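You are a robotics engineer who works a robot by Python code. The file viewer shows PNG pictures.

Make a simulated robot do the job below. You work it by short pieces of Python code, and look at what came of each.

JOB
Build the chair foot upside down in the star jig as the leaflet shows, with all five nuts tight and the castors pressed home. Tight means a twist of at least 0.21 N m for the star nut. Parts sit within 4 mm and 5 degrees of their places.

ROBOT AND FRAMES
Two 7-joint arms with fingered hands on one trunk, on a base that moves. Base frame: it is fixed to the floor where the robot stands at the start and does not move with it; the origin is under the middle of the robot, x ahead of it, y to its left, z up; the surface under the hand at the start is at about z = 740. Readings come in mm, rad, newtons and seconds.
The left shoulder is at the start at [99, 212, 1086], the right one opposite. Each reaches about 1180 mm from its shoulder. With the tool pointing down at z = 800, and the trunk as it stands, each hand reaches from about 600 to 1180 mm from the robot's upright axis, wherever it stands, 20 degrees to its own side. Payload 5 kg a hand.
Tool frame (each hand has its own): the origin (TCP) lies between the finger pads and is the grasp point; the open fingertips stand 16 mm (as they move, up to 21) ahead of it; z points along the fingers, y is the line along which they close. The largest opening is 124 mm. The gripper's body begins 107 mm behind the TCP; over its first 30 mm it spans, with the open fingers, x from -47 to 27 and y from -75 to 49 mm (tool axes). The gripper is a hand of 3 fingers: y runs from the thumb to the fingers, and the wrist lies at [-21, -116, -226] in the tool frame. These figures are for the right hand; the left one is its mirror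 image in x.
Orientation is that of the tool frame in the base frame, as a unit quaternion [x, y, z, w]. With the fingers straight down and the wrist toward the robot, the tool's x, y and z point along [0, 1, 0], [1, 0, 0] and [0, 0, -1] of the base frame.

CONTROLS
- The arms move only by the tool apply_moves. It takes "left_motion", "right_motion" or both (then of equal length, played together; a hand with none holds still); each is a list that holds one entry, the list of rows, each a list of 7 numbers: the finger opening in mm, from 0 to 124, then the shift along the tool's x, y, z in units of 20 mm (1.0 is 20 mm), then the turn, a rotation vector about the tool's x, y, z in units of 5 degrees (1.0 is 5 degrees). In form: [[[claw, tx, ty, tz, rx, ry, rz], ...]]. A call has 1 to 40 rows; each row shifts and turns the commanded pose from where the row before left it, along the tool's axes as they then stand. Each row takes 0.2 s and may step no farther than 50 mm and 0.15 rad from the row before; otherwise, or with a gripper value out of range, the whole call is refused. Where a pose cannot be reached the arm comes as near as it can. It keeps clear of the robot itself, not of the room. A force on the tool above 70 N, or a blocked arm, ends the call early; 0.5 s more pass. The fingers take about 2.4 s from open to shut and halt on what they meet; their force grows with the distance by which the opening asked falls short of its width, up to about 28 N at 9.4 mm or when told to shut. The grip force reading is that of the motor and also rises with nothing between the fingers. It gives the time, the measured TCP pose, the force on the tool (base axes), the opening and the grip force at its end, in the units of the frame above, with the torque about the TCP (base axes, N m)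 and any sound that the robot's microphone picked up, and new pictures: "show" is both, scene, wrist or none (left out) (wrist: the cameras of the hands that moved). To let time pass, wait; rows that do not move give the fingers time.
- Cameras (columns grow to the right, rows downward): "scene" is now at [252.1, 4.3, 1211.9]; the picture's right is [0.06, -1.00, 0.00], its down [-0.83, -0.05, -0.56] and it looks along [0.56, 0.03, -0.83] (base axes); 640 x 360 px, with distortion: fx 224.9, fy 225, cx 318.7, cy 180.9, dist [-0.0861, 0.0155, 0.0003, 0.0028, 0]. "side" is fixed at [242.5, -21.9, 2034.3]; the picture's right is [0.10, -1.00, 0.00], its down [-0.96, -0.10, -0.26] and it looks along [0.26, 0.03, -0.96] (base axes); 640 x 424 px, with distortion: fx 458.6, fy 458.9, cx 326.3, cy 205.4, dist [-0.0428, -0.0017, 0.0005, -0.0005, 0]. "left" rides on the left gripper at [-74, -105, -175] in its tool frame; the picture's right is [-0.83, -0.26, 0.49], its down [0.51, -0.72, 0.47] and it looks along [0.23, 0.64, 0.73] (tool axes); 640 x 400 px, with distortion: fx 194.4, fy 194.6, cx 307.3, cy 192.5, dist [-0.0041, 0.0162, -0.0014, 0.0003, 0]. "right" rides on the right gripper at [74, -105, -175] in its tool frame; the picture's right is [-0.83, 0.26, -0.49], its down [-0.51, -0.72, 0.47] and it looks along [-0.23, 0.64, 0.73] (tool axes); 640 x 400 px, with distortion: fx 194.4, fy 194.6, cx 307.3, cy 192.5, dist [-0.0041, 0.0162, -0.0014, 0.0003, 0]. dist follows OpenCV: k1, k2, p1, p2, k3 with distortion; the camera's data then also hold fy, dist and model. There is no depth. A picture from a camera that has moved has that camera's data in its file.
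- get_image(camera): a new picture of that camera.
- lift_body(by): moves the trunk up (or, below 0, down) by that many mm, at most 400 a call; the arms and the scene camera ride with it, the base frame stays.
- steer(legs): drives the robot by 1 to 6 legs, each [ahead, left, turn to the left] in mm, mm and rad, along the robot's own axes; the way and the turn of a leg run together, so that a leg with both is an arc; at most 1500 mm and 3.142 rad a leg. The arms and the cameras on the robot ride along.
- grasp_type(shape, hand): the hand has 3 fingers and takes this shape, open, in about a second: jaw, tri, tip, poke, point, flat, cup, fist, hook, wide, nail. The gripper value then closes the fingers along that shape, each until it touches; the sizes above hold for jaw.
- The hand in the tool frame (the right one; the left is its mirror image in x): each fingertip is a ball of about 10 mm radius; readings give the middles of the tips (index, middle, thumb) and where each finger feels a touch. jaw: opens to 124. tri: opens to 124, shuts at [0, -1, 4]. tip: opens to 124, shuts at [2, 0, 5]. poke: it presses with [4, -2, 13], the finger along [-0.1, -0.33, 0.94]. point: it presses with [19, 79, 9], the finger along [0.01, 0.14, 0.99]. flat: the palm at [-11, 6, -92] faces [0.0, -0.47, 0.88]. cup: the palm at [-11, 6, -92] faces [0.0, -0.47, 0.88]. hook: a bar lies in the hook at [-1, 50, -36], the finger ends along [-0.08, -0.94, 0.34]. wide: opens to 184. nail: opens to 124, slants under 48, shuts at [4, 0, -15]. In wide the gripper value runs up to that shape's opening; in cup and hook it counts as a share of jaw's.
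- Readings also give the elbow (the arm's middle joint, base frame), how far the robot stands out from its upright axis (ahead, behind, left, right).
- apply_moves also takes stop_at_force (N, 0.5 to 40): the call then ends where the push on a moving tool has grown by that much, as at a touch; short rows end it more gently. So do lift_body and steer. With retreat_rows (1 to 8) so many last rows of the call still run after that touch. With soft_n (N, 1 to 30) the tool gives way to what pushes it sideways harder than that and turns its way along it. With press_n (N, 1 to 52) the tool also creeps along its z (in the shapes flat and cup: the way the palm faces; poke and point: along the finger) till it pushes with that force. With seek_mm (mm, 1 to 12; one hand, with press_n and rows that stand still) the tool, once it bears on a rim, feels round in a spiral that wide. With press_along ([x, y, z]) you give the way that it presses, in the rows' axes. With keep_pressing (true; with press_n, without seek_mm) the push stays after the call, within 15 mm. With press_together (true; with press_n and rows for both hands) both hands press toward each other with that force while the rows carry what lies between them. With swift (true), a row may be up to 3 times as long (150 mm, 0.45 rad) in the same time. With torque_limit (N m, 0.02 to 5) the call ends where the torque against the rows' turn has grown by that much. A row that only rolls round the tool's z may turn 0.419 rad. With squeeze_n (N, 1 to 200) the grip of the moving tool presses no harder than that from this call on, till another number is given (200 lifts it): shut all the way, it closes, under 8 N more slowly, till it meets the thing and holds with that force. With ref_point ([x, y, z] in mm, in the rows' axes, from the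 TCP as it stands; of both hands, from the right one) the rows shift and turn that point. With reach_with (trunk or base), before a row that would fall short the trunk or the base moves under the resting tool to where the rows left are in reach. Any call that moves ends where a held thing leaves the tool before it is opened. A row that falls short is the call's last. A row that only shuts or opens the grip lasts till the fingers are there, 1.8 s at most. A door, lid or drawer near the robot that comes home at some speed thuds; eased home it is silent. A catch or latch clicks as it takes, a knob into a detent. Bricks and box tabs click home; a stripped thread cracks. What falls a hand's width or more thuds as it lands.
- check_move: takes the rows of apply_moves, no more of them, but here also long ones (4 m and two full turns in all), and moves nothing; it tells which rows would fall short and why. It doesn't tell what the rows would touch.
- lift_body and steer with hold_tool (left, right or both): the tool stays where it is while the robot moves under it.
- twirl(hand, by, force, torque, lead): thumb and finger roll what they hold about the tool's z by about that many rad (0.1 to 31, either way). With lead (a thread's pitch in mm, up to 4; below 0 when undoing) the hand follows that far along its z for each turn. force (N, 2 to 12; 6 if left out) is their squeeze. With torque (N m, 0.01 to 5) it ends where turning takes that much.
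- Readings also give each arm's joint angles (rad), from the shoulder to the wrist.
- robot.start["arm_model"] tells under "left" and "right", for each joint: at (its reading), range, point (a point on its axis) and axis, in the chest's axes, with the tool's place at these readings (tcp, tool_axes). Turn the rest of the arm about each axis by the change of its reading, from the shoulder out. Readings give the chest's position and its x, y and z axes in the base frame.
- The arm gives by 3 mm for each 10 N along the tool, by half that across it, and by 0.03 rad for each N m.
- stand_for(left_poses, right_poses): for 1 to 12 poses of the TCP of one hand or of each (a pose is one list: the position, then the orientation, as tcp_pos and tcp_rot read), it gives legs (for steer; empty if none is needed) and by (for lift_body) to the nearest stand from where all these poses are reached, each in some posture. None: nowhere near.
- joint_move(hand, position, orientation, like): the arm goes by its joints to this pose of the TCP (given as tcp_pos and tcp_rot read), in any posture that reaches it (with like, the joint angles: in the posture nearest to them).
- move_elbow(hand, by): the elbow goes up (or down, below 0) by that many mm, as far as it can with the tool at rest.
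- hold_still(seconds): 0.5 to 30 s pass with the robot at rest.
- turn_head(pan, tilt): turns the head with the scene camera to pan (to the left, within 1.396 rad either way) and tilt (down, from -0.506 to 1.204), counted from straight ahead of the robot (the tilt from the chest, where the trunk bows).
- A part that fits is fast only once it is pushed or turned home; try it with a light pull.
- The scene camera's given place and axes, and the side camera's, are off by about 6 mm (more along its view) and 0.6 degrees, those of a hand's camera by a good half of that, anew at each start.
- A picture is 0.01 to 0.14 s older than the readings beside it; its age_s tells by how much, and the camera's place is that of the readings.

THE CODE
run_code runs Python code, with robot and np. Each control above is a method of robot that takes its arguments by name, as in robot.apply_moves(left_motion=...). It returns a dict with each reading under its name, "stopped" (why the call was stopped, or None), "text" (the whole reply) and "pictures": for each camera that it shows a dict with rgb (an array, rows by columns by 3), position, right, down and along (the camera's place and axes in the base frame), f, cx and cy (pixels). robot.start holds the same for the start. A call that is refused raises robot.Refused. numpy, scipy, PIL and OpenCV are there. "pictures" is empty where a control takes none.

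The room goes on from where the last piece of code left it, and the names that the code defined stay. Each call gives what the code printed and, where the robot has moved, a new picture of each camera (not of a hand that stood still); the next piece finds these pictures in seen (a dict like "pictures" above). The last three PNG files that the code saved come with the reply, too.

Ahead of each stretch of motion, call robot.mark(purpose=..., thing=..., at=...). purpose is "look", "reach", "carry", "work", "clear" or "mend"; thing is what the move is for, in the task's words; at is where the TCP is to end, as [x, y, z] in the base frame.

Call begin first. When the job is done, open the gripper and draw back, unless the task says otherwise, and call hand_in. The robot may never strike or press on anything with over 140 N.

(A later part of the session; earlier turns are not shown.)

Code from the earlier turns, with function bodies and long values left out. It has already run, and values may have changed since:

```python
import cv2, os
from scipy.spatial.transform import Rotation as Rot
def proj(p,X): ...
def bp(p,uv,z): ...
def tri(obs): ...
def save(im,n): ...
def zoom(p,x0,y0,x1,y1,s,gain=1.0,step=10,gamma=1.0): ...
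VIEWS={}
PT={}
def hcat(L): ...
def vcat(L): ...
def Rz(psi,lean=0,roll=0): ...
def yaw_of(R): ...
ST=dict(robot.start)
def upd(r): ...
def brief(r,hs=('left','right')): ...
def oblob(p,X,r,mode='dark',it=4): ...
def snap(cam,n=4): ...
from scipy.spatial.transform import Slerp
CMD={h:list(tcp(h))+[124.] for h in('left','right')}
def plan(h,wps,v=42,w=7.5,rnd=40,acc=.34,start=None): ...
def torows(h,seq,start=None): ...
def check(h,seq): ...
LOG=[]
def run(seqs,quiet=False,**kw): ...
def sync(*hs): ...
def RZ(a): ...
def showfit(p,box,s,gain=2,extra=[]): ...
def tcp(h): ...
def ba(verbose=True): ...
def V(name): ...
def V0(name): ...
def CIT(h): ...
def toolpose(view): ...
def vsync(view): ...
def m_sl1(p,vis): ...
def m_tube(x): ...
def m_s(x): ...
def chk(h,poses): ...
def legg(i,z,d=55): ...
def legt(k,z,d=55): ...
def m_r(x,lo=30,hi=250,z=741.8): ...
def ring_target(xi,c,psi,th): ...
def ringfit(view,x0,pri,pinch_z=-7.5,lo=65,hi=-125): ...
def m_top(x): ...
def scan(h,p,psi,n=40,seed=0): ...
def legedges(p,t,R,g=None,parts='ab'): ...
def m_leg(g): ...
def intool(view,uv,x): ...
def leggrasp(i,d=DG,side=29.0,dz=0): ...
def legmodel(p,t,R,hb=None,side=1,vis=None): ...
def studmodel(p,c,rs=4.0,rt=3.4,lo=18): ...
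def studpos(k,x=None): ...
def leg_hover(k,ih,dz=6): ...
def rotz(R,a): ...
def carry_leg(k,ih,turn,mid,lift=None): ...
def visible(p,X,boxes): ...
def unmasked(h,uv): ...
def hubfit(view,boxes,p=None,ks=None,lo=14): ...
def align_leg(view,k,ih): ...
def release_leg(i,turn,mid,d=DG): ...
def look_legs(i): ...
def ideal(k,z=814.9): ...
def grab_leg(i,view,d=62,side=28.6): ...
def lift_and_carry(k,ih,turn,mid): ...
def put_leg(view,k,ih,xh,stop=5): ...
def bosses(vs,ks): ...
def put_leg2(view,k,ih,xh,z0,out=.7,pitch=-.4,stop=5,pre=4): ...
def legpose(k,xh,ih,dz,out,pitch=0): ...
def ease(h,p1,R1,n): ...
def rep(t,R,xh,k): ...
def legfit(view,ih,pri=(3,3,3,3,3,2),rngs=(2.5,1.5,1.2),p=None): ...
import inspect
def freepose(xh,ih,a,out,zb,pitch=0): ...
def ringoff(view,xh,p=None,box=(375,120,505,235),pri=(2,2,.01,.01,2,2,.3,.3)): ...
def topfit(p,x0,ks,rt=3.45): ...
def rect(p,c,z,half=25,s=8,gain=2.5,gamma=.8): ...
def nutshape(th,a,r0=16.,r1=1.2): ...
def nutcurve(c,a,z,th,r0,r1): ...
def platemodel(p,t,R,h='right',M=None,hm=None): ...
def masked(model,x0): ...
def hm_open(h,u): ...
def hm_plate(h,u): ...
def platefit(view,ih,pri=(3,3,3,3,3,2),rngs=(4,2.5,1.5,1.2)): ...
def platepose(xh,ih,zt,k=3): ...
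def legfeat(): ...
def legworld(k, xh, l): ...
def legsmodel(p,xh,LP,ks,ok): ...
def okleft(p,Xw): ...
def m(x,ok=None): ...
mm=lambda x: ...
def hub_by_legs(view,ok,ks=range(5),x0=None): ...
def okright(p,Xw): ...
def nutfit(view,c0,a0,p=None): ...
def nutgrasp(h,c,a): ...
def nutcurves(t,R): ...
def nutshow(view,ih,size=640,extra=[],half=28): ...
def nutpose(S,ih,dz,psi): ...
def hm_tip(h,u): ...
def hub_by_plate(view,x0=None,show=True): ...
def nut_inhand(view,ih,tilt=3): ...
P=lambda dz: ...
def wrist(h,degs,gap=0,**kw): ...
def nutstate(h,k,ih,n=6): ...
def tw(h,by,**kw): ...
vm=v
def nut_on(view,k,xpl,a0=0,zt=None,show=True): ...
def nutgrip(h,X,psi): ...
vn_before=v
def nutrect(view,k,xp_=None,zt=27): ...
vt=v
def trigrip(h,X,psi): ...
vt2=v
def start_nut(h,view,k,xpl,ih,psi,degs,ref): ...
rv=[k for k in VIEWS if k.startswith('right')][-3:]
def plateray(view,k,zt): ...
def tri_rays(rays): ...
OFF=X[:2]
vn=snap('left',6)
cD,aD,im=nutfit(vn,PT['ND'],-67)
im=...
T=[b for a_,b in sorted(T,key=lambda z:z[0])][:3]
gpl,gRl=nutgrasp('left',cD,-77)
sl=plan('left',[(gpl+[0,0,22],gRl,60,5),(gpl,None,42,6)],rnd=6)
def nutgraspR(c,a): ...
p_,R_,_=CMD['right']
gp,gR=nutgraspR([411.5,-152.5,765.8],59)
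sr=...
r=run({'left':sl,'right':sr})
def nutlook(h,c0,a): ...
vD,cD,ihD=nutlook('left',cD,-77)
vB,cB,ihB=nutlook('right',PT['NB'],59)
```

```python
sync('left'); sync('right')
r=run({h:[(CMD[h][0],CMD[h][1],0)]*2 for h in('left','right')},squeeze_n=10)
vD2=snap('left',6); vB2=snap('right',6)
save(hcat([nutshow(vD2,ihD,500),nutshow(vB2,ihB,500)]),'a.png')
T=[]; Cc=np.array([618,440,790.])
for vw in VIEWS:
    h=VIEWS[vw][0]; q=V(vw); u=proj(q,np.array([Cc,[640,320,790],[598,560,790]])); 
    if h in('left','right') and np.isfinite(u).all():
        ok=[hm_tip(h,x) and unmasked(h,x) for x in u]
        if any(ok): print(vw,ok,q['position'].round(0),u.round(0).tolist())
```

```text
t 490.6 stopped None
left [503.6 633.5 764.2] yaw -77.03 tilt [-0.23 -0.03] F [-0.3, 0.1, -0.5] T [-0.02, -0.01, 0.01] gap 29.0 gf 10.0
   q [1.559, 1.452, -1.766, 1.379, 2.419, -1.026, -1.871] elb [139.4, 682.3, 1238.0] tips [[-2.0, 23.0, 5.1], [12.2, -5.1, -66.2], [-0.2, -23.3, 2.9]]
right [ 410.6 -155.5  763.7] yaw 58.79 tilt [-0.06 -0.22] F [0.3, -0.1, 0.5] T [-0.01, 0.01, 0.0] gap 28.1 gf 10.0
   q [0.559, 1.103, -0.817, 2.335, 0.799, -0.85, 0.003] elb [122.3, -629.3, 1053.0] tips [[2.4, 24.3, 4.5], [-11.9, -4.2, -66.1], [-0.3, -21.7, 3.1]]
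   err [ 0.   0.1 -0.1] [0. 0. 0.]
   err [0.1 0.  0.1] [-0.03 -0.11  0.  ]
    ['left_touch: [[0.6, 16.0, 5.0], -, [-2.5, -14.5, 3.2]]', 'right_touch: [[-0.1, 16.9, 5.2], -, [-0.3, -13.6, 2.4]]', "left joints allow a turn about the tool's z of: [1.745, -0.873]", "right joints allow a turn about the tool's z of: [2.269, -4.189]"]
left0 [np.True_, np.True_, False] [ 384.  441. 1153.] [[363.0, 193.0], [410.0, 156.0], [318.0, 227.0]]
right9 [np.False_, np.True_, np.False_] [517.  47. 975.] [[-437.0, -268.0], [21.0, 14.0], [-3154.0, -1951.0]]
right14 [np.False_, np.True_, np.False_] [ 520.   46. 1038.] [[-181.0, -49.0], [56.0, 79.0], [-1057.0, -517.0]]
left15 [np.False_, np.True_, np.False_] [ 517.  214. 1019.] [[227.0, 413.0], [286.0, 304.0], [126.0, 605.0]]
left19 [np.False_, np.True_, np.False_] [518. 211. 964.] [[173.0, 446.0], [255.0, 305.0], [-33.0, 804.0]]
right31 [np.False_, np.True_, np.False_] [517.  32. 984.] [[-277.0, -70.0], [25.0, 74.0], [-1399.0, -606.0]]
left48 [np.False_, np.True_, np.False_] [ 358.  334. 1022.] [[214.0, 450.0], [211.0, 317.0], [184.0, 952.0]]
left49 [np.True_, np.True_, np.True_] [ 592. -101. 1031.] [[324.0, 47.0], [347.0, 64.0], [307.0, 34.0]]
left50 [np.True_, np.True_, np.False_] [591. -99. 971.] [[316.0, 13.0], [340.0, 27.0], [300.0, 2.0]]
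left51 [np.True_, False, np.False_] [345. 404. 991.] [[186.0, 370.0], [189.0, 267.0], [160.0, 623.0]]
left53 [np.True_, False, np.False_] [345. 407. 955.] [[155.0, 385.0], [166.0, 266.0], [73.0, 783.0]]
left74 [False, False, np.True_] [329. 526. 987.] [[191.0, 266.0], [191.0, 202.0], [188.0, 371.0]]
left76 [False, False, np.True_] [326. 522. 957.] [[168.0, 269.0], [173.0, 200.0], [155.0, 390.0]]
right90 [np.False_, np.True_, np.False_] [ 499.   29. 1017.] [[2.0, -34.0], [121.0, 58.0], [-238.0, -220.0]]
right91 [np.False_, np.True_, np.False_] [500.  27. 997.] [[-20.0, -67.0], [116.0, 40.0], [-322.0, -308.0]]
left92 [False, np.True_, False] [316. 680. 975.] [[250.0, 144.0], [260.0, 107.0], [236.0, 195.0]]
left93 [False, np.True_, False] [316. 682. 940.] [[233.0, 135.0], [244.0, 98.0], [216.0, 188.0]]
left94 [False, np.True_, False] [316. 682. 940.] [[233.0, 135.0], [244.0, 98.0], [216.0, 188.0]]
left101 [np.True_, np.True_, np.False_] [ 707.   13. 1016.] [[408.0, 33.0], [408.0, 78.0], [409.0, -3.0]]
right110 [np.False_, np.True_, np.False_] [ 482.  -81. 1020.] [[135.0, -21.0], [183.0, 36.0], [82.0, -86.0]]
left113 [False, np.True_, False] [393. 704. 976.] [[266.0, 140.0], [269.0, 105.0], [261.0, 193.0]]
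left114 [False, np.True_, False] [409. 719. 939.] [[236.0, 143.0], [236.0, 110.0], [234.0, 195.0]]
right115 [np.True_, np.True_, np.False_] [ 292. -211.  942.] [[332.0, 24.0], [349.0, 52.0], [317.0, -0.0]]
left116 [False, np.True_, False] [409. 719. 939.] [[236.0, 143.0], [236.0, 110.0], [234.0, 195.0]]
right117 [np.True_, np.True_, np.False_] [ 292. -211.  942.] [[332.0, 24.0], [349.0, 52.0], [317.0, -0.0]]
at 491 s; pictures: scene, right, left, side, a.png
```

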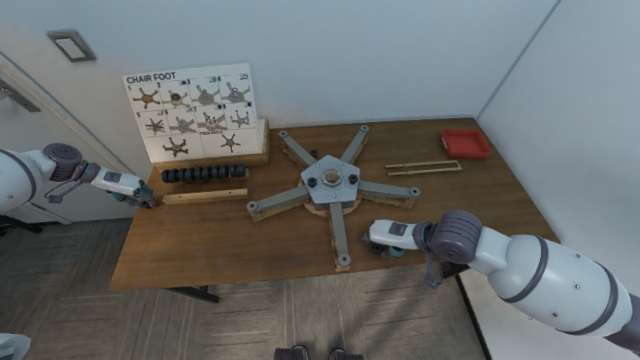

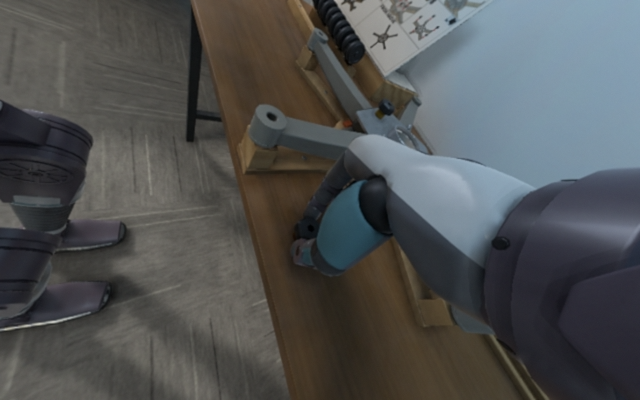

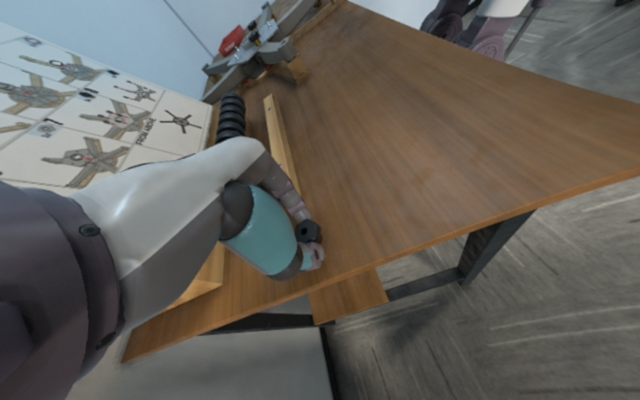

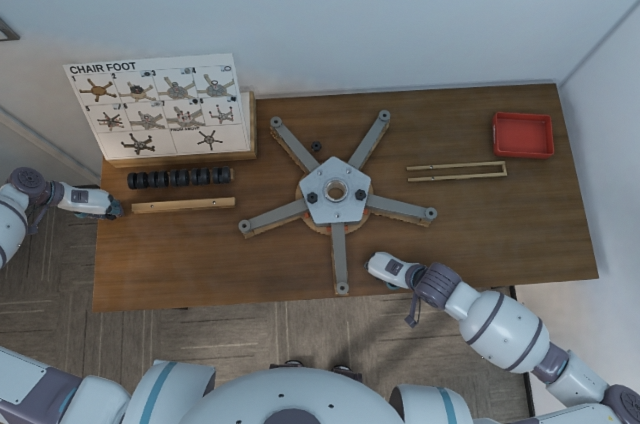

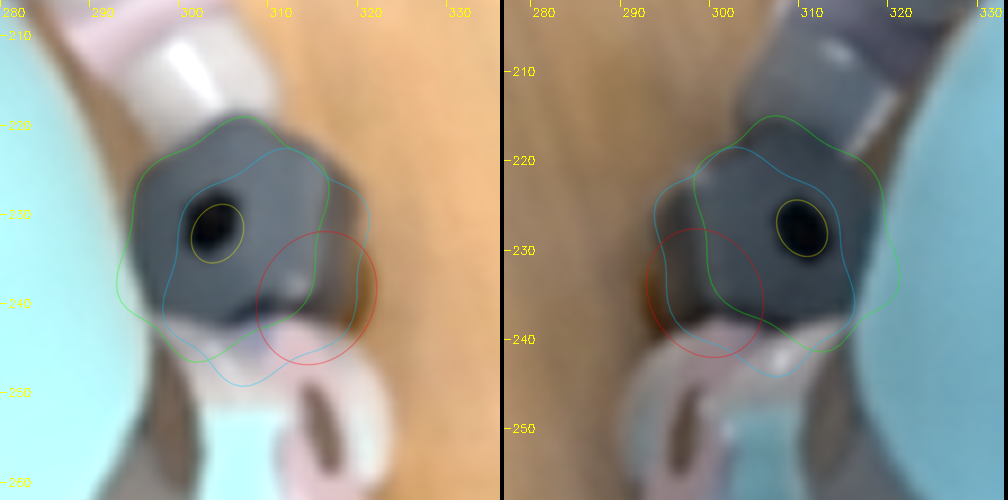

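```python
def cz(vw,X,half,size=450,gain=3,gamma=.7):
    q=V(vw); u=proj(q,np.array(X,float)).astype(int); im=zoom(q,u[0]-half,u[1]-half,u[0]+half,u[1]+half,size/(2*half),gain,10,gamma); cv2.putText(im,vw,(size-110,size-10),0,.6,(0,255,0),1); return im
save(vcat([hcat([cz('right90',[640,320,780],50),cz('left101',[640,320,780],40),cz('left15',[640,320,780],50)]),hcat([cz('left19',[640,320,780],60),cz('left53',[620,440,780],70),cz('left81',[598,560,780],60)]),hcat([cz('left0',[620,440,780],60),cz('left76',[598,560,780],70),cz('right91',[640,320,780],50)])]),'a.png')
```

```text
at 491 s; pictures: a.png
```

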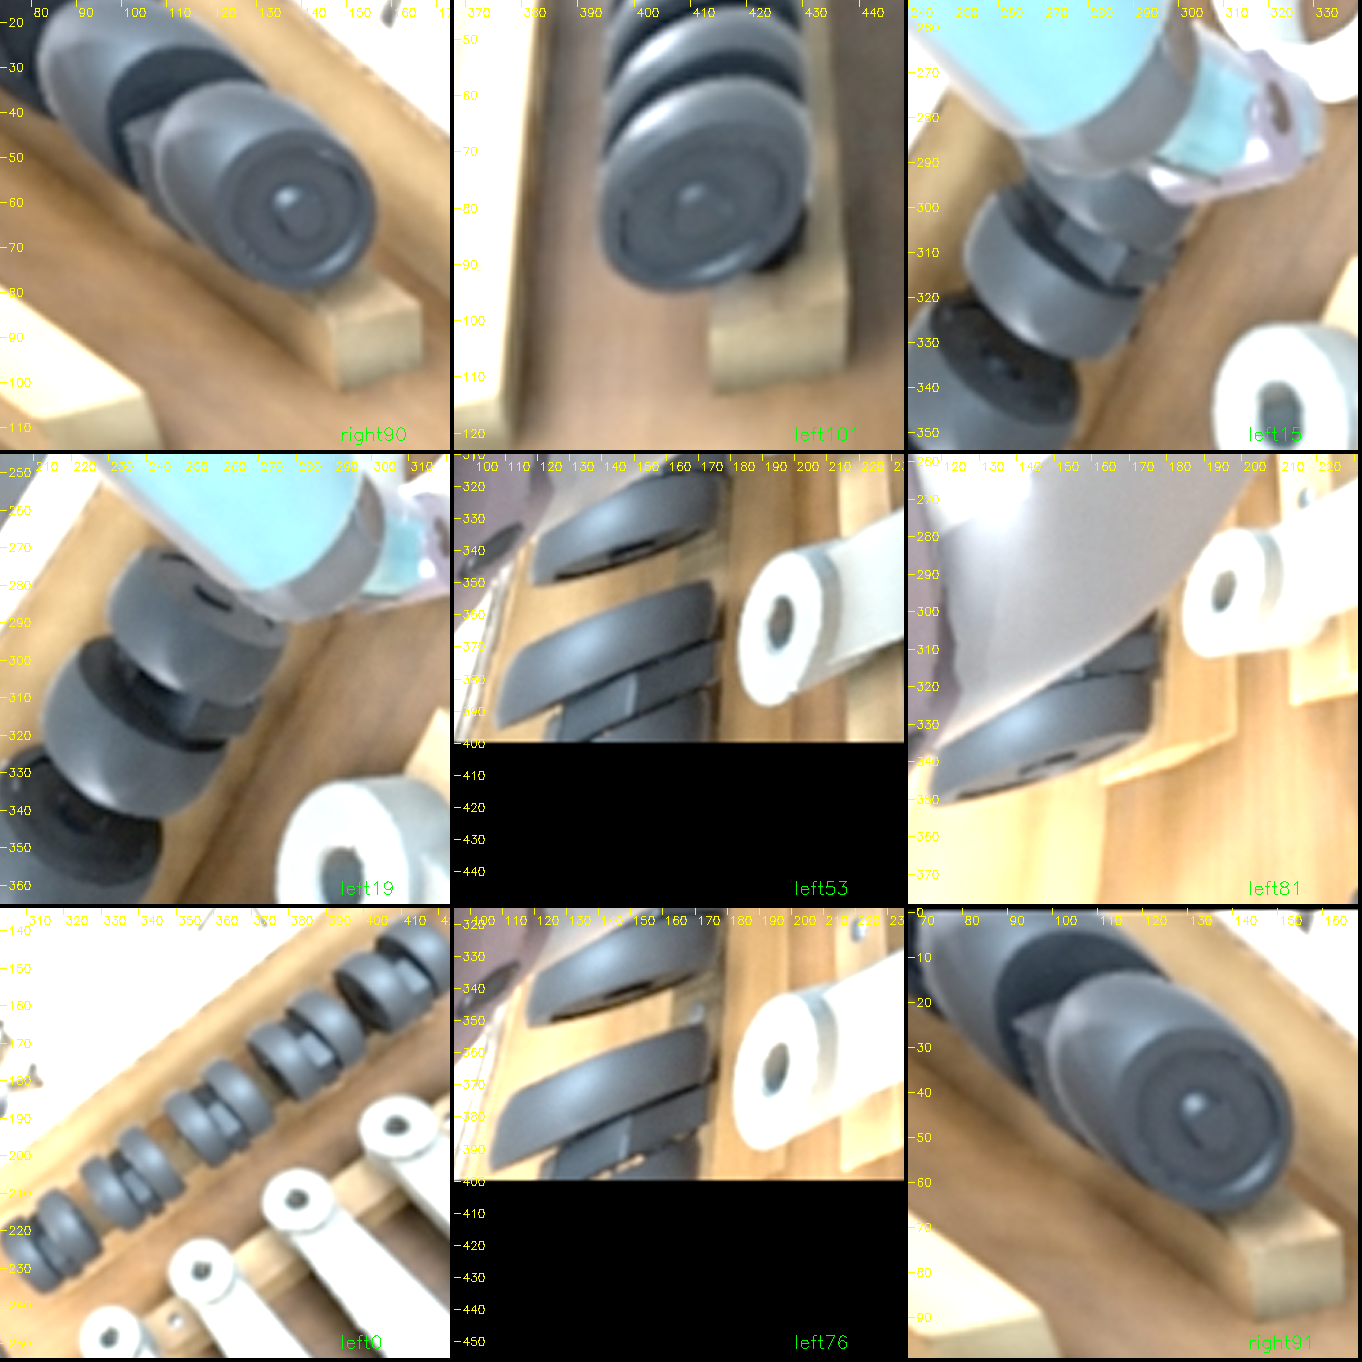

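```python
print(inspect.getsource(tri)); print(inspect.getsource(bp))
def ray(vw,uv): q=V(vw); X=bp(q,uv,700.); d=X-q['position']; return q['position'],d/np.linalg.norm(d)
print(tri_rays([ray('right90',(140.5,61.5)),ray('left101',(411,79.5)),ray('right91',(135,46))]))
```

```text
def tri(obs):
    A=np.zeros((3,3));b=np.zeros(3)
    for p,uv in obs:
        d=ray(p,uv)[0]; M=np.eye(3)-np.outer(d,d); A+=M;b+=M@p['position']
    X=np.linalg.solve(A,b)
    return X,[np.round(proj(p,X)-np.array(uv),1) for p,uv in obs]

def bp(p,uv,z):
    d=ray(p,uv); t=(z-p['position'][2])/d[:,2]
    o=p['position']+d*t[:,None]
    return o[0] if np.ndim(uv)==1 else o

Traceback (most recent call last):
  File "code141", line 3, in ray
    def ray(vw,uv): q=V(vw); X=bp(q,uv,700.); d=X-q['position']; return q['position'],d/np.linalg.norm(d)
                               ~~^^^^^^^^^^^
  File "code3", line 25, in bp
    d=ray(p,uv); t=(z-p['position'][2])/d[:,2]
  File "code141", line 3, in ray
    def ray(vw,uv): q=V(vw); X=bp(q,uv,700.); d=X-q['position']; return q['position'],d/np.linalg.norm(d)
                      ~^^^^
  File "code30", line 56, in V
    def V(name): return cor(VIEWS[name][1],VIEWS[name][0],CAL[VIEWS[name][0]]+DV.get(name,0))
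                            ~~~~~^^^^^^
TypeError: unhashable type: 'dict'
at 491 s; pictures: none, as the robot has not moved
```

```python
import linecache,ast
src=''.join(linecache.getlines(bp.__code__.co_filename))
for nd in ast.parse(src).body:
    if isinstance(nd,ast.FunctionDef) and nd.name=='ray': code_=ast.get_source_segment(src,nd); print(code_); exec(code_,globals())
print(tri([(V('right90'),(140.5,61.5)),(V('left101'),(411,79.5)),(V('right91'),(135,46))]))
# names that I may have reused
defs={}
for fn,ent in list(linecache.cache.items()):
    if fn.startswith('code') and len(ent)>2:
        try:
            for nd in ast.parse(''.join(ent[2])).body:
                if isinstance(nd,ast.FunctionDef): defs.setdefault(nd.name,[]).append(fn)
        except Exception: pass
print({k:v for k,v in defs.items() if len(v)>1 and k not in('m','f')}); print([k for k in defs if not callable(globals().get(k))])
```

```text
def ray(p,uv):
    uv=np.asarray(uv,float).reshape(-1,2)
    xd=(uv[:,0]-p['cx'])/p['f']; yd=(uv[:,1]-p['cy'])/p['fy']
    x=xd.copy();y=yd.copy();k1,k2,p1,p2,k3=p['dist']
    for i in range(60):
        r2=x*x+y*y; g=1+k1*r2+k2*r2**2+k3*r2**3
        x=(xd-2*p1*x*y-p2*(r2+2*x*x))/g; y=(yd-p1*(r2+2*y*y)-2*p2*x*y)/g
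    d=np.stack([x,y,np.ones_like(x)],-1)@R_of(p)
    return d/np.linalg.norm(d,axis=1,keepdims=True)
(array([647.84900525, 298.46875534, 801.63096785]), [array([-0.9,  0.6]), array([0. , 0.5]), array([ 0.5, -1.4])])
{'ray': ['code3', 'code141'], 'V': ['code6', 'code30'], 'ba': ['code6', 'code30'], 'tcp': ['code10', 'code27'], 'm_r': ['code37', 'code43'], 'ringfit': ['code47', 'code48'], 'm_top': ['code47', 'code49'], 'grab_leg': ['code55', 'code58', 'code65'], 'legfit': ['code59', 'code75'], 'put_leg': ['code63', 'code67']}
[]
at 491 s; pictures: none, as the robot has not moved
```

```python
XG2=np.array([627.6,-8.8,816.3,-170.55])
def carry_nut(h,view,ih,k,psi,lift_to=(8,-25),v=38):
    vsync(view); pe,Re=nutpose(studpos(k,XG2),ih,4.5,psi); p_,R_,_=CMD[h]; CMD[h][2]=0
    d=(pe-p_)[:2]; L=np.linalg.norm(d); d/=L; a_=min(25,L*.1); b_=min(35,L*.2); turn=(psi-yaw_of(R_)+180)%360-180
    w=[(p_+[0,0,14],None,None,9),([*(p_[:2]+d*a_),870],rotz(R_,turn*.06),None,28),([*(pe[:2]-d*b_),870],rotz(Re,-turn*.06),None),(pe+[0,0,10],Re,None,20),(pe,Re,None,6)]
    s=plan(h,w,v=v,w=7.5,rnd=[8,45,30,8]); print(len(s),check(h,s).split('\n')[0],[tuple(int(z) for z in a[0]) for a in s])
    return s,pe
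def hoverlook(h,k,ih):
    v=snap(h,8); xq,p=hub_by_plate(v); A=showfit(p,(150,100,480,330),3.5,1.2)
    t,R,ih_,im=nut_inhand(v,ih,tilt=2); print('top',ih_[0].round(2),'foot',(ih_[0]+ih_[1].apply([0,0,-26])).round(2))
    xq=xq+[*OFF,0,0]; save(vcat([A,hcat([im,nutshow(v,ih,480)])]),'a.png'); print('stud - foot',(studpos(k,xq)+[0,0,13.7]-t-R.apply([0,0,-26])).round(2))
    return v,xq,ih_
t,R,ih_,im=nut_inhand(vD2,ihD,tilt=1); ihD2=(ih_[0],ihD[1]); print(ihD2[0])
s,pe=carry_nut('left',vD2,ihD2,3,2)
robot.mark(purpose='carry',thing='star nut',at=pe.tolist())
r=run({'left':s}); vh,xq,ih_=hoverlook('left',3,ihD2)
```

```text
efit n 19 med 0.07 out 0 x [ 0.26  1.77  0.25 -0.8   0.07] sd [0.16 0.16 0.81 0.53 0.11]
[-0.03288831  0.87882436 -2.01548368]
vsync [ 1.1 -1.7 -0.6] [-0.09  0.09 -0.14]
25 every row is in reach [(504, 631, 769), (504, 631, 778), (505, 627, 793), (507, 621, 818), (510, 611, 844), (516, 592, 863), (525, 558, 870), (536, 522, 870), (546, 486, 870), (557, 450, 870), (567, 414, 870), (577, 378, 870), (588, 342, 870), (598, 306, 870), (609, 270, 870), (619, 234, 870), (630, 198, 870), (640, 162, 870), (650, 126, 870), (660, 93, 869), (666, 72, 867), (672, 54, 860), (675, 43, 854), (675, 41, 849), (675, 41, 844)]
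t 496.1 stopped None
left [678.   40.9 844.9] yaw 1.95 tilt [ 0.09 -0.4 ] F [0.6, -1.0, 0.6] T [0.02, -0.01, -0.01] gap 25.4 gf 9.6
   q [1.557, 0.665, -1.557, 1.983, 0.527, -1.372, 1.468] elb [423.7, 477.6, 1124.6] tips [[-2.2, 22.4, 4.7], [12.8, -3.1, -70.8], [-0.2, -23.3, 2.9]]
   err [ 2.17 -0.18  0.12] [-0.08 -0.03 -0.06]
    ['left_touch: [[0.3, 15.4, 4.9], -, [-2.8, -14.8, 4.1]]', 'right_touch: [[-0.3, 17.5, 5.1], -, [-0.6, -14.6, 4.3]]', "left joints allow a turn about the tool's z of: [4.189, -1.571]"]
efit n 73 med 0.10 out 0 x [ 626.71   -9.41  801.74 -170.69    0.47   -1.47] sd [0.05 0.06 0.14 0.06 0.07 0.45]
efit n 19 med 0.07 out 0 x [-0.27 -0.61  3.64 -0.03  0.14] sd [0.15 0.17 1.33 0.55 0.12]
top [-0.3   0.27 -2.02] foot [-0.17 -1.4  23.93]
stud - foot [ 0.39 -0.18 -5.39]
at 496 s; pictures: scene, left, side, a.png
```

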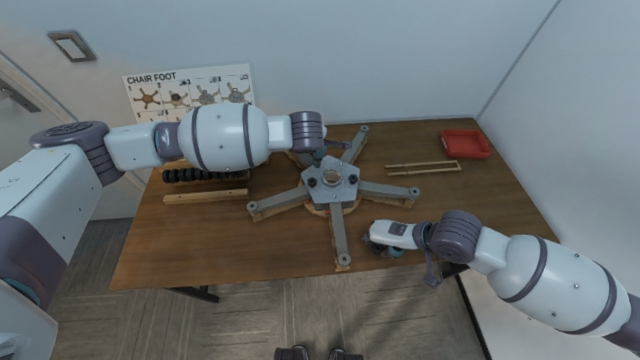

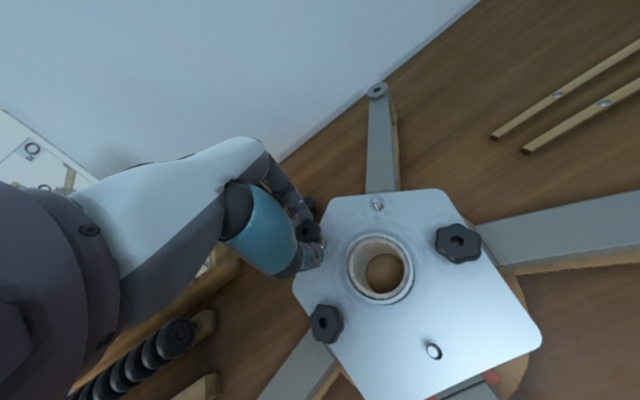

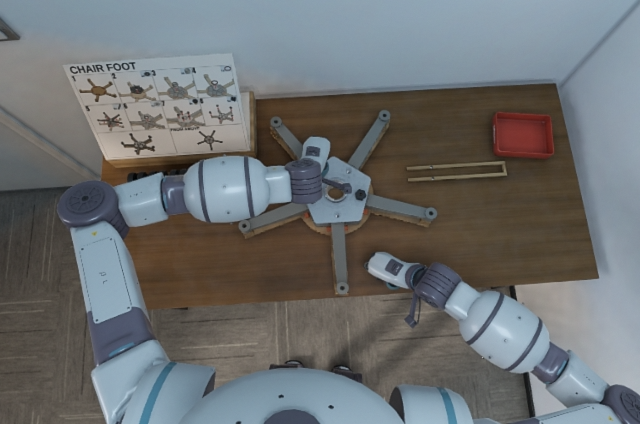

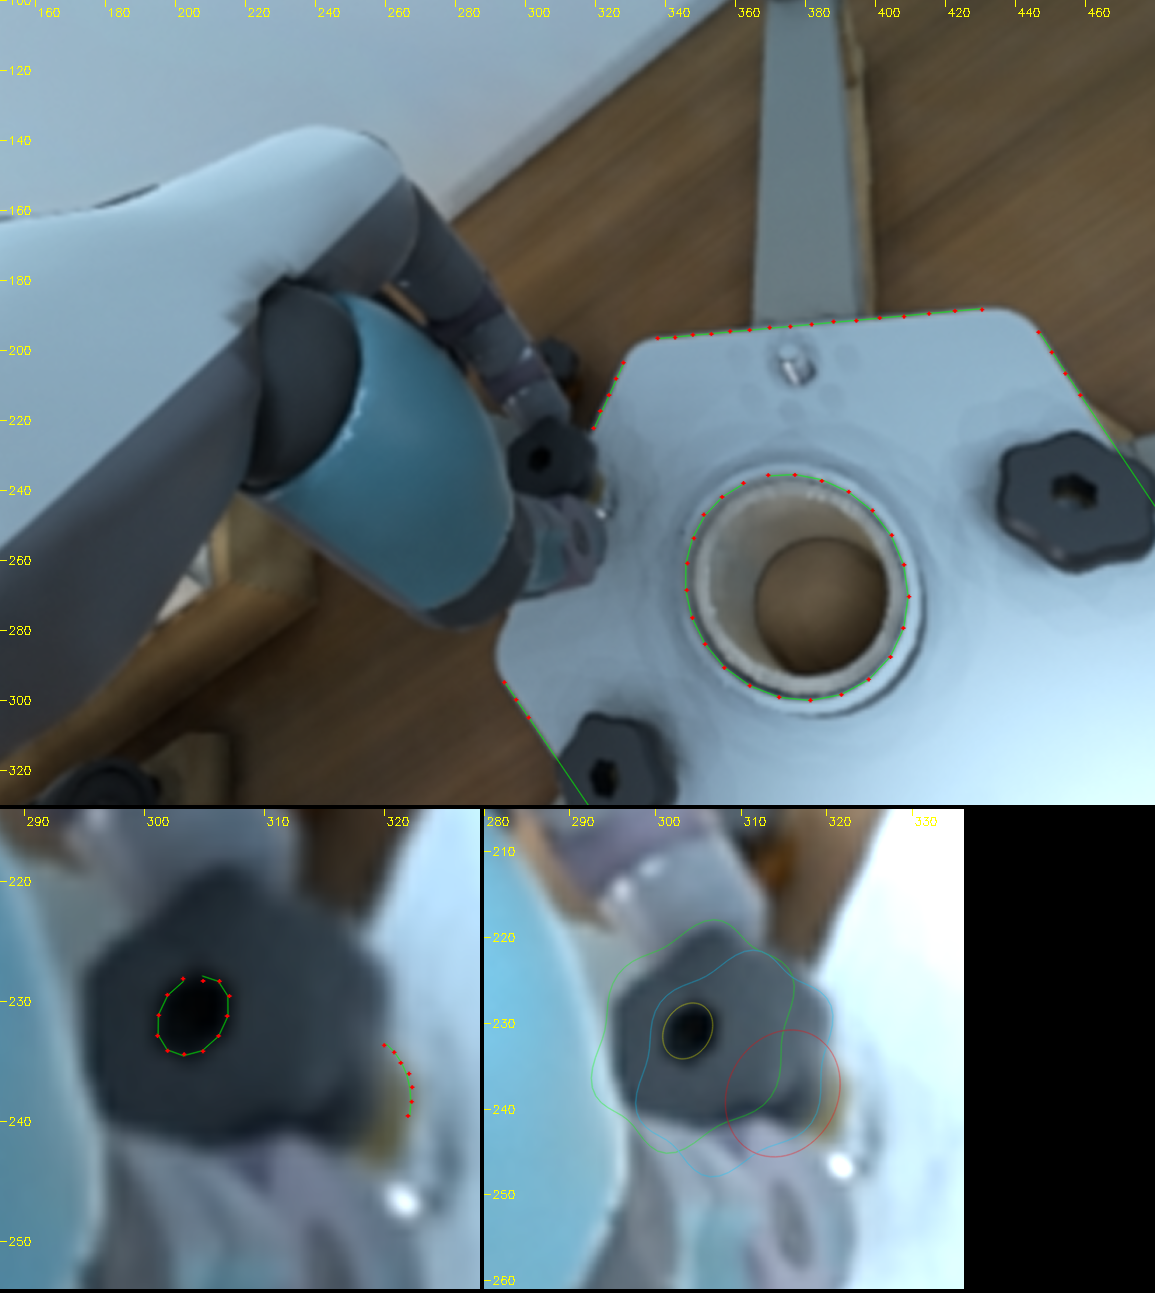

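```python
ihD3=(ih_[0],Slerp([0,1],Rot.concatenate([ihD2[1],ih_[1]]))(.8))
def start_nut(h,view,k,xpl,ih,psi,degs):
    vsync(view); S=studpos(k,xpl)+[0,0,13.7]; P=lambda dz:nutpose(S,ih,dz,psi)
    s=ease(h,*P(2.4),3)+[(*P(1.6),0)]
    robot.mark(purpose='carry',thing='star nut',at=P(-7)[0].tolist())
    r=run({h:s},squeeze_n=10,quiet=True); z0=tcp(h)[0][2]; print('gf',ST[h+'_grip_force'],'F',ST[h+'_wrist_force'])
    robot.mark(purpose='work',thing='star nut',at=P(-7)[0].tolist())
    ax=ih[1].apply([0,0,-1.]); tips=np.array(ST[h+'_fingertips']); ref=[0.,float(np.clip((tips[0,1]+tips[2,1])/2,-1,1))*.7,0.]
    rows=[[0,0,0,0,*(ax*d/5.)] for d in degs]
    r=robot.apply_moves(**{h+'_motion':[rows]},press_n=3,ref_point=ref,torque_limit=.15); brief(r,[h]); LOG.append(r['text']); sync(h); CMD[h][2]=0
    print('sank',round(z0-tcp(h)[0][2],1))
    return nutstate(h,k,ih)
v,xp_,t=start_nut('left',vh,3,xq,ihD3,2,[0,0,0,2,4,5,6,6,6,6,6,5,3])
```

```text
vsync [-0.   0.5 -0.1] [-0.07 -0.13  0.03]
gf 10.8 F [0.5, -0.8, 0.6]
t 500.3 stopped None
left [675.3  40.8 832.3] yaw -46.93 tilt [ 1.82 -2.11] F [0.2, 0.6, 3.4] T [0.02, -0.02, 0.03] gap 25.4 gf 9.7
   q [1.703, 0.784, -1.737, 1.899, 0.902, -0.672, 0.564] elb [409.7, 525.7, 1179.9] tips [[-2.2, 22.4, 4.7], [12.8, -3.1, -70.8], [-0.8, -21.6, 3.1]]
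sank 10.0
efit n 70 med 0.11 out 0 x [ 626.75   -9.03  801.84 -170.52    0.37   -0.42] sd [0.05 0.07 0.15 0.07 0.13 0.31]
efit n 19 med 0.11 out 0 x [ 0.73  0.76  1.07 -0.1   0.19] sd [0.17 0.17 1.16 0.57 0.12]
top rel. stud tip [ 1.35  0.15 18.6 ] tilt [ 0.7 -1.1] ih [ 0.42  1.04 -2.02]
at 500 s; pictures: scene, left, side, a.png
```

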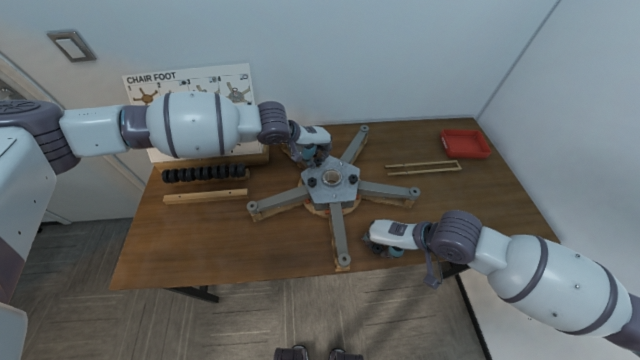

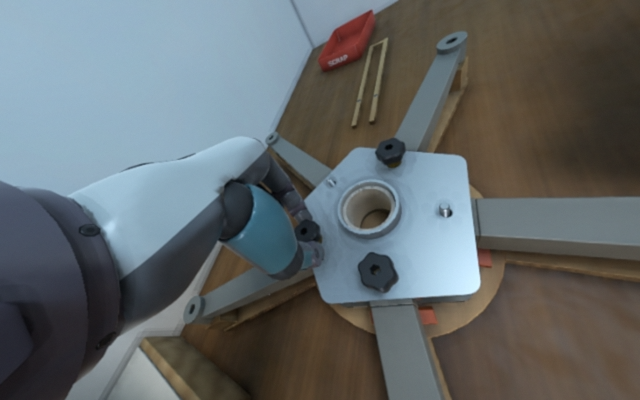

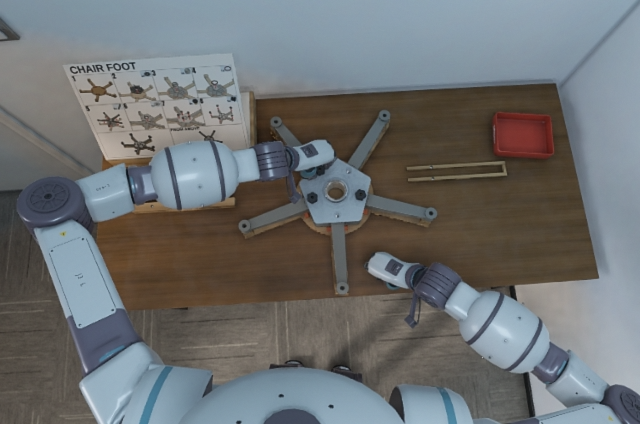

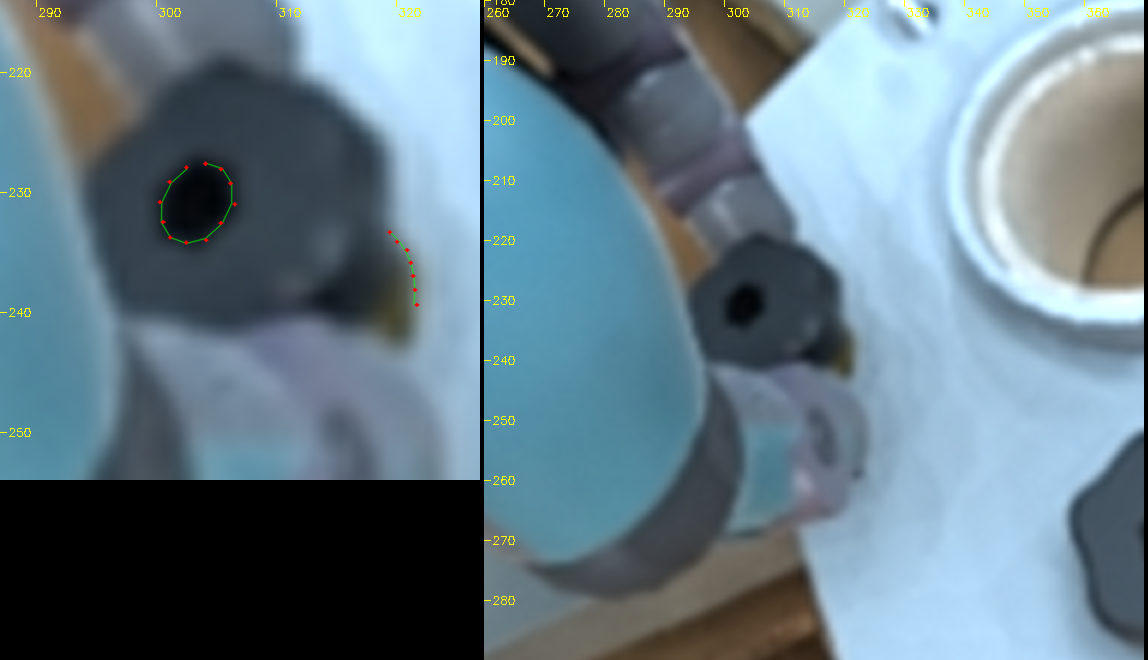

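```python
def nutheight(view,k,zt=29):
    o,d=plateray(view,k,zt); s_=np.dot(OFF-o[:2],d[:2])/np.dot(d[:2],d[:2]); X=o+s_*d; print('nut',k,'top over plate %.2f'%X[2],'miss %.2f'%np.linalg.norm(X[:2]-OFF),'slope %.2f'%(np.linalg.norm(d[:2])/abs(d[2]))); return X[2]
nutheight(v,3,33); nutheight(v,1); nutheight(v,4)
r=tw('left',31,lead=1.25,torque=.07,force=6)
v,xp_,t=nutstate('left',3,ihD3); nutheight(v,3)
```

```text
nut 3 top over plate 33.05 miss 0.36 slope 0.82
nut 1 top over plate 27.86 miss 0.26 slope 0.98
nut 4 top over plate 31.71 miss 0.36 slope 0.33
t 551.8 stopped the twist at the wrist rose to the torque asked for
left [676.1  41.4 827. ] yaw -46.82 tilt [ 1.89 -1.96] F [0.2, 0.3, -0.3] T [-0.01, 0.01, 0.0] gap 27.7 gf 0.1
   q [1.696, 0.782, -1.737, 1.894, 0.895, -0.668, 0.567] elb [409.6, 524.7, 1178.1] tips [[-10.2, 23.8, 5.4], [12.4, -2.9, -62.0], [7.7, -24.1, 2.9]]
    ['left_touch: [-, -, [6.0, -14.4, 4.0]]', 'right_touch: [[-0.6, 17.4, 4.9], -, [-0.4, -14.7, 4.6]]', 'fingers rolled: 18.099', 'strokes: 26', 'stopped: the twist at the wrist rose to the torque asked for']
efit n 72 med 0.12 out 0 x [ 626.     -7.64  802.39 -170.76    0.42   -0.61] sd [0.05 0.08 0.16 0.07 0.11 0.29]
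efit n 19 med 0.15 out 0 x [ 0.5   0.23 -0.45 -1.24  0.12] sd [0.16 0.17 1.3  0.67 0.12]
top rel. stud tip [ 0.72  0.17 14.35] tilt [0.5 0.8] ih [ 0.19  0.51 -2.02]
nut 3 top over plate 28.01 miss 0.33 slope 0.82
at 552 s; pictures: scene, left, side, a.png
```

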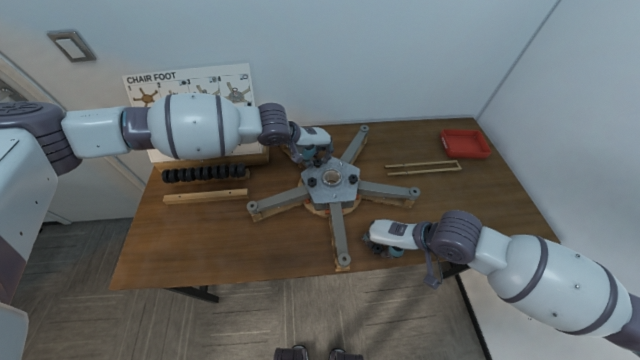

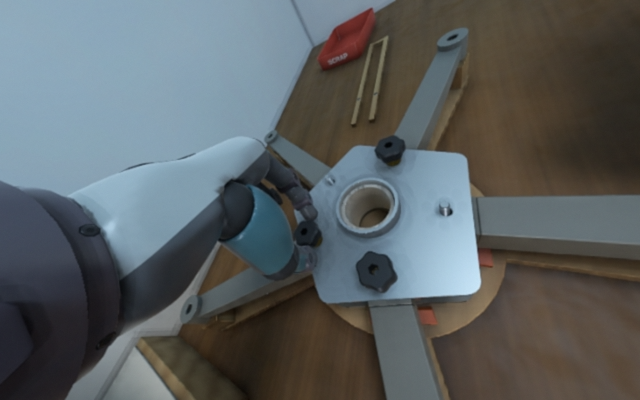

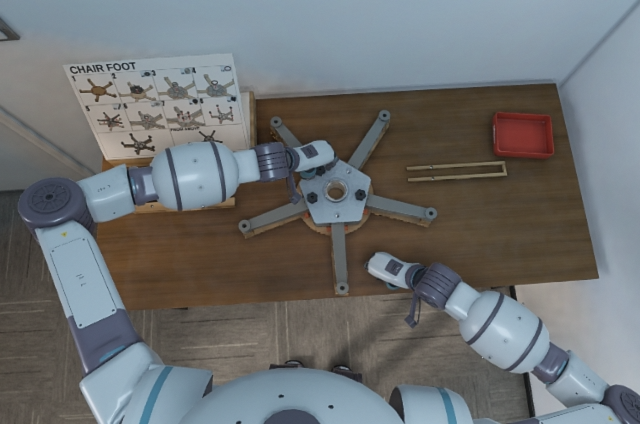

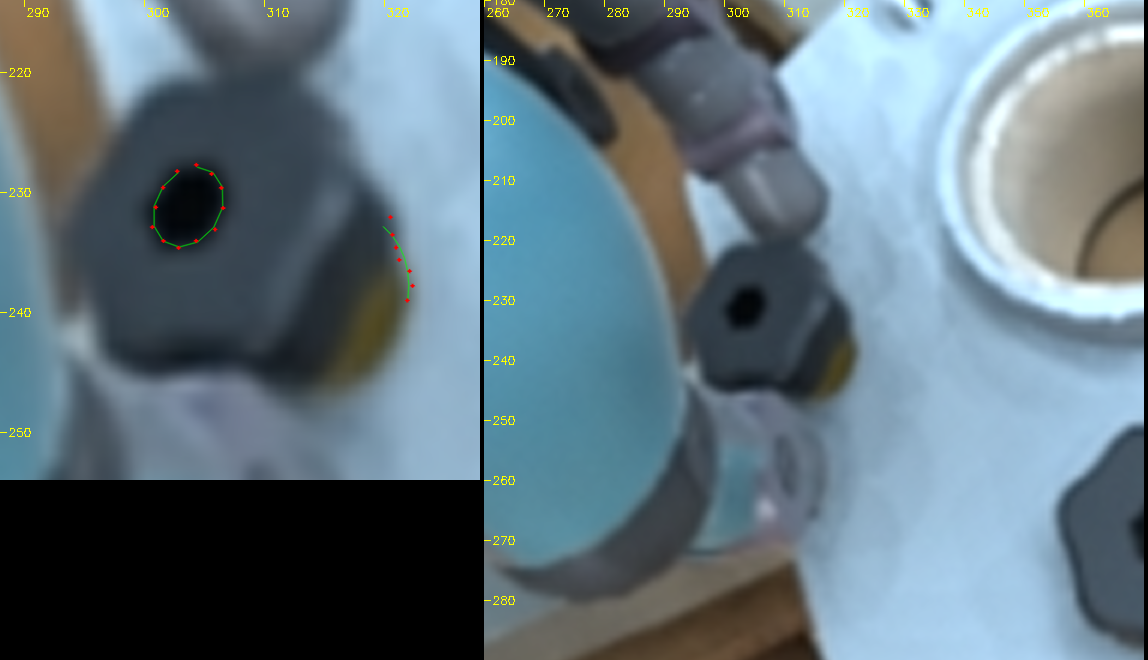

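```python
NUTON={4,1,3}
lv=[k for k in VIEWS if k.startswith('left')][-3:]; print(lv)
r4=[plateray(v_,4,28) for v_ in [vm,vn_before,vt,vt2]+rv+lv]; print(tri_rays(r4)); print(tri_rays(r4[4:]))
r1=[plateray(v_,1,28) for v_ in [rv[-1]]+lv]; print(tri_rays(r1))
print([(np.round(np.linalg.norm(d[:2])/abs(d[2]),2),np.round(np.degrees(np.arctan2(d[1],d[0])))) for o,d in r4+r1])
```

```text
['left118', 'left119', 'left120']
(array([ 1.2829127 ,  0.28657262, 28.21196456]), [0.24, 0.45, 0.29, 0.36, 0.55, 0.28, 0.17, 0.26, 0.96, 0.88])
(array([ 1.18055103,  0.0672135 , 28.70860564]), [0.72, 0.42, 0.31, 0.22, 0.77, 0.7])
(array([ 1.43610462, -0.36028643, 26.93450189]), [0.52, 0.35, 0.18, 0.24])
[(np.float64(0.65), np.float64(159.0)), (np.float64(0.73), np.float64(-95.0)), (np.float64(0.65), np.float64(-104.0)), (np.float64(0.74), np.float64(-99.0)), (np.float64(0.92), np.float64(50.0)), (np.float64(0.51), np.float64(31.0)), (np.float64(0.53), np.float64(31.0)), (np.float64(0.48), np.float64(76.0)), (np.float64(0.33), np.float64(-22.0)), (np.float64(0.34), np.float64(-21.0)), (np.float64(0.76), np.float64(-40.0)), (np.float64(0.32), np.float64(-45.0)), (np.float64(0.98), np.float64(-64.0)), (np.float64(1.0), np.float64(-64.0))]
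at 552 s; pictures: none, as the robot has not moved
```

```python
sync('left'); CMD['left'][2]=28; p_,R_,_=CMD['left']; gp,gR=nutgrasp('left',[776.5,62.8,765.8],-114)
sl=[(p_+[0,0,1],R_,38),(p_+[0,0,3],R_,43)]
sl+=plan('left',[(p_+[0,0,32],None,42,12),(gp+[-12,-3,92],rotz(gR,4),None),(gp+[0,0,50],gR,None,18),(gp,None,None,10)],v=30,rnd=[12,25,8],start=sl[-1])
t,R,ih_,im=nut_inhand(vB2,ihB,tilt=1); ihB2=(ih_[0]+[.35,-.5,-.9],ihB[1]); print(ihB2[0])
sr,pe=carry_nut('right',vB2,ihB2,0,135,v=32)
print(len(sl),check('left',sl).split('\n')[0],[tuple(int(z) for z in a[0]) for a in sl])
K=max(len(sl),len(sr)); t_=robot.check_move(left_motion=[torows('left',sl+[sl[-1]]*(K-len(sl)))],right_motion=[torows('right',sr+[sr[-1]]*(K-len(sr)))])['text']; print(t_.split('\n')[0])
```

```text
efit n 16 med 0.10 out 0 x [-0.1  -0.31  0.15  1.41  0.14] sd [0.17 0.17 0.99 1.06 0.12]
[-0.17564728  3.46819921 -1.65832341]
vsync [-0.5 -1.2  1.4] [ 0.05 -0.07  0.1 ]
20 every row is in reach [(410, -156, 770), (410, -156, 778), (412, -154, 791), (415, -151, 813), (421, -146, 839), (432, -136, 859), (440, -129, 865), (449, -121, 869), (461, -111, 870), (472, -100, 870), (484, -90, 870), (496, -79, 870), (508, -69, 870), (519, -59, 869), (529, -50, 868), (539, -41, 866), (552, -30, 859), (559, -24, 854), (560, -22, 849), (560, -22, 845)]
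22 every row is in reach [(676, 41, 828), (676, 41, 830), (676, 41, 835), (676, 41, 846), (679, 42, 856), (684, 42, 858), (693, 44, 858), (704, 46, 857), (714, 48, 857), (725, 50, 857), (735, 53, 856), (746, 55, 855), (754, 56, 853), (760, 57, 850), (770, 60, 836), (775, 61, 819), (777, 61, 808), (777, 61, 798), (777, 61, 788), (777, 61, 778), (777, 61, 768), (777, 61, 763)]
every row is in reach
at 552 s; pictures: scene, side
```

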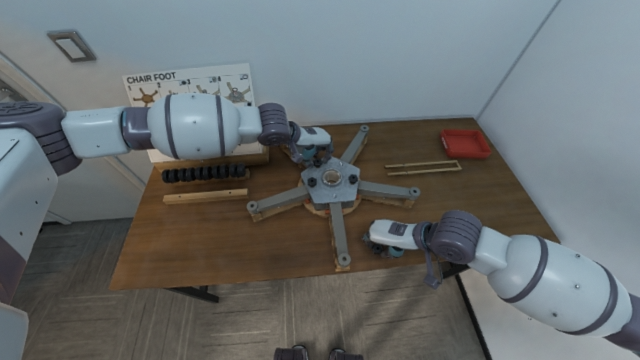

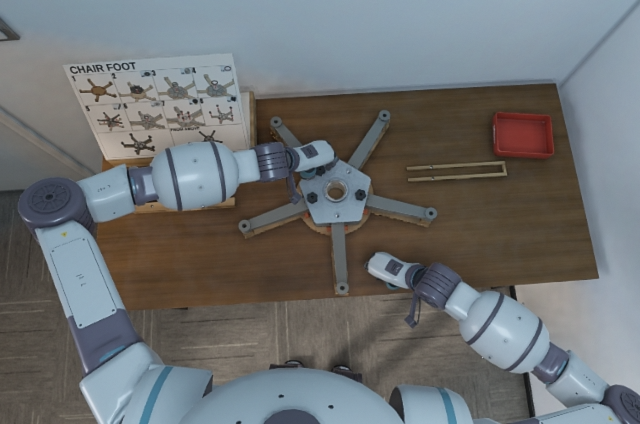

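```python
sl=sl[:2]; sl+=plan('left',[(p_+[0,0,32],None,42,12),(gp+[-12,-3,92],rotz(gR,4),None),(gp+[0,0,55],gR,None,18),(gp+[0,0,28],None,None,10)],v=30,rnd=[12,25,8],start=sl[-1])
gpA,gRA=gp,gR
robot.mark(purpose='carry',thing='star nut',at=pe.tolist())
r=run({'left':sl,'right':sr}); vh,xq,ih_=hoverlook('right',0,ihB2)
vA=snap('left',6); cA=oblob(V(vA),PT['NA'],8)[0]; print(cA); save(zoom(V(vA),230,150,420,340,5,1.6),'b.png')
```

```text
t 556.4 stopped None
left [777.1  60.3 792.4] yaw -113.90 tilt [-0.02 -0.11] F [-0.9, -0.2, 0.6] T [-0.03, -0.01, -0.03] gap 41.1 gf 0.1
   q [1.672, 0.447, -1.62, 1.066, 2.093, -1.204, -1.564] elb [488.7, 386.5, 1144.3] tips [[-0.6, 30.0, 4.2], [12.1, -4.8, -57.4], [0.3, -31.9, 2.3]]
right [561.5 -21.2 844.1] yaw 135.18 tilt [ 0.26 -0.02] F [-0.2, 0.8, -0.4] T [0.0, 0.02, -0.04] gap 29.5 gf 4.9
   q [1.244, 0.55, -1.044, 1.747, 1.613, -1.593, -1.314] elb [390.0, -434.3, 1014.1] tips [[2.0, 23.4, 4.8], [-11.9, -2.6, -69.5], [0.0, -23.8, 2.6]]
   err [-0.03 -1.45  0.9 ] [-0.11  0.02  0.1 ]
   err [ 0.62  1.67 -1.05] [ 0.04 -0.1   0.18]
    ['right_touch: [[-2.6, 17.4, 4.8], -, [-0.8, -14.8, 3.0]]', "left joints allow a turn about the tool's z of: [1.571, -0.873]", "right joints allow a turn about the tool's z of: [2.793, -2.094]"]
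efit n 36 med 0.09 out 0 x [ 626.37  -11.42  802.93 -170.66   -0.02    0.07] sd [0.1  0.24 0.23 0.18 0.15 0.35]
efit n 17 med 0.09 out 0 x [-0.92 -1.    0.08 -0.03  0.01] sd [0.16 0.17 1.43 0.67 0.12]
top [-1.09  2.47 -1.66] foot [-1.07  2.5  24.34]
stud - foot [-2.89 -1.35 -3.53]
[774.95563685  62.04972338 765.7736666 ]
at 556 s; pictures: scene, right, left, side, a.png, b.png
```

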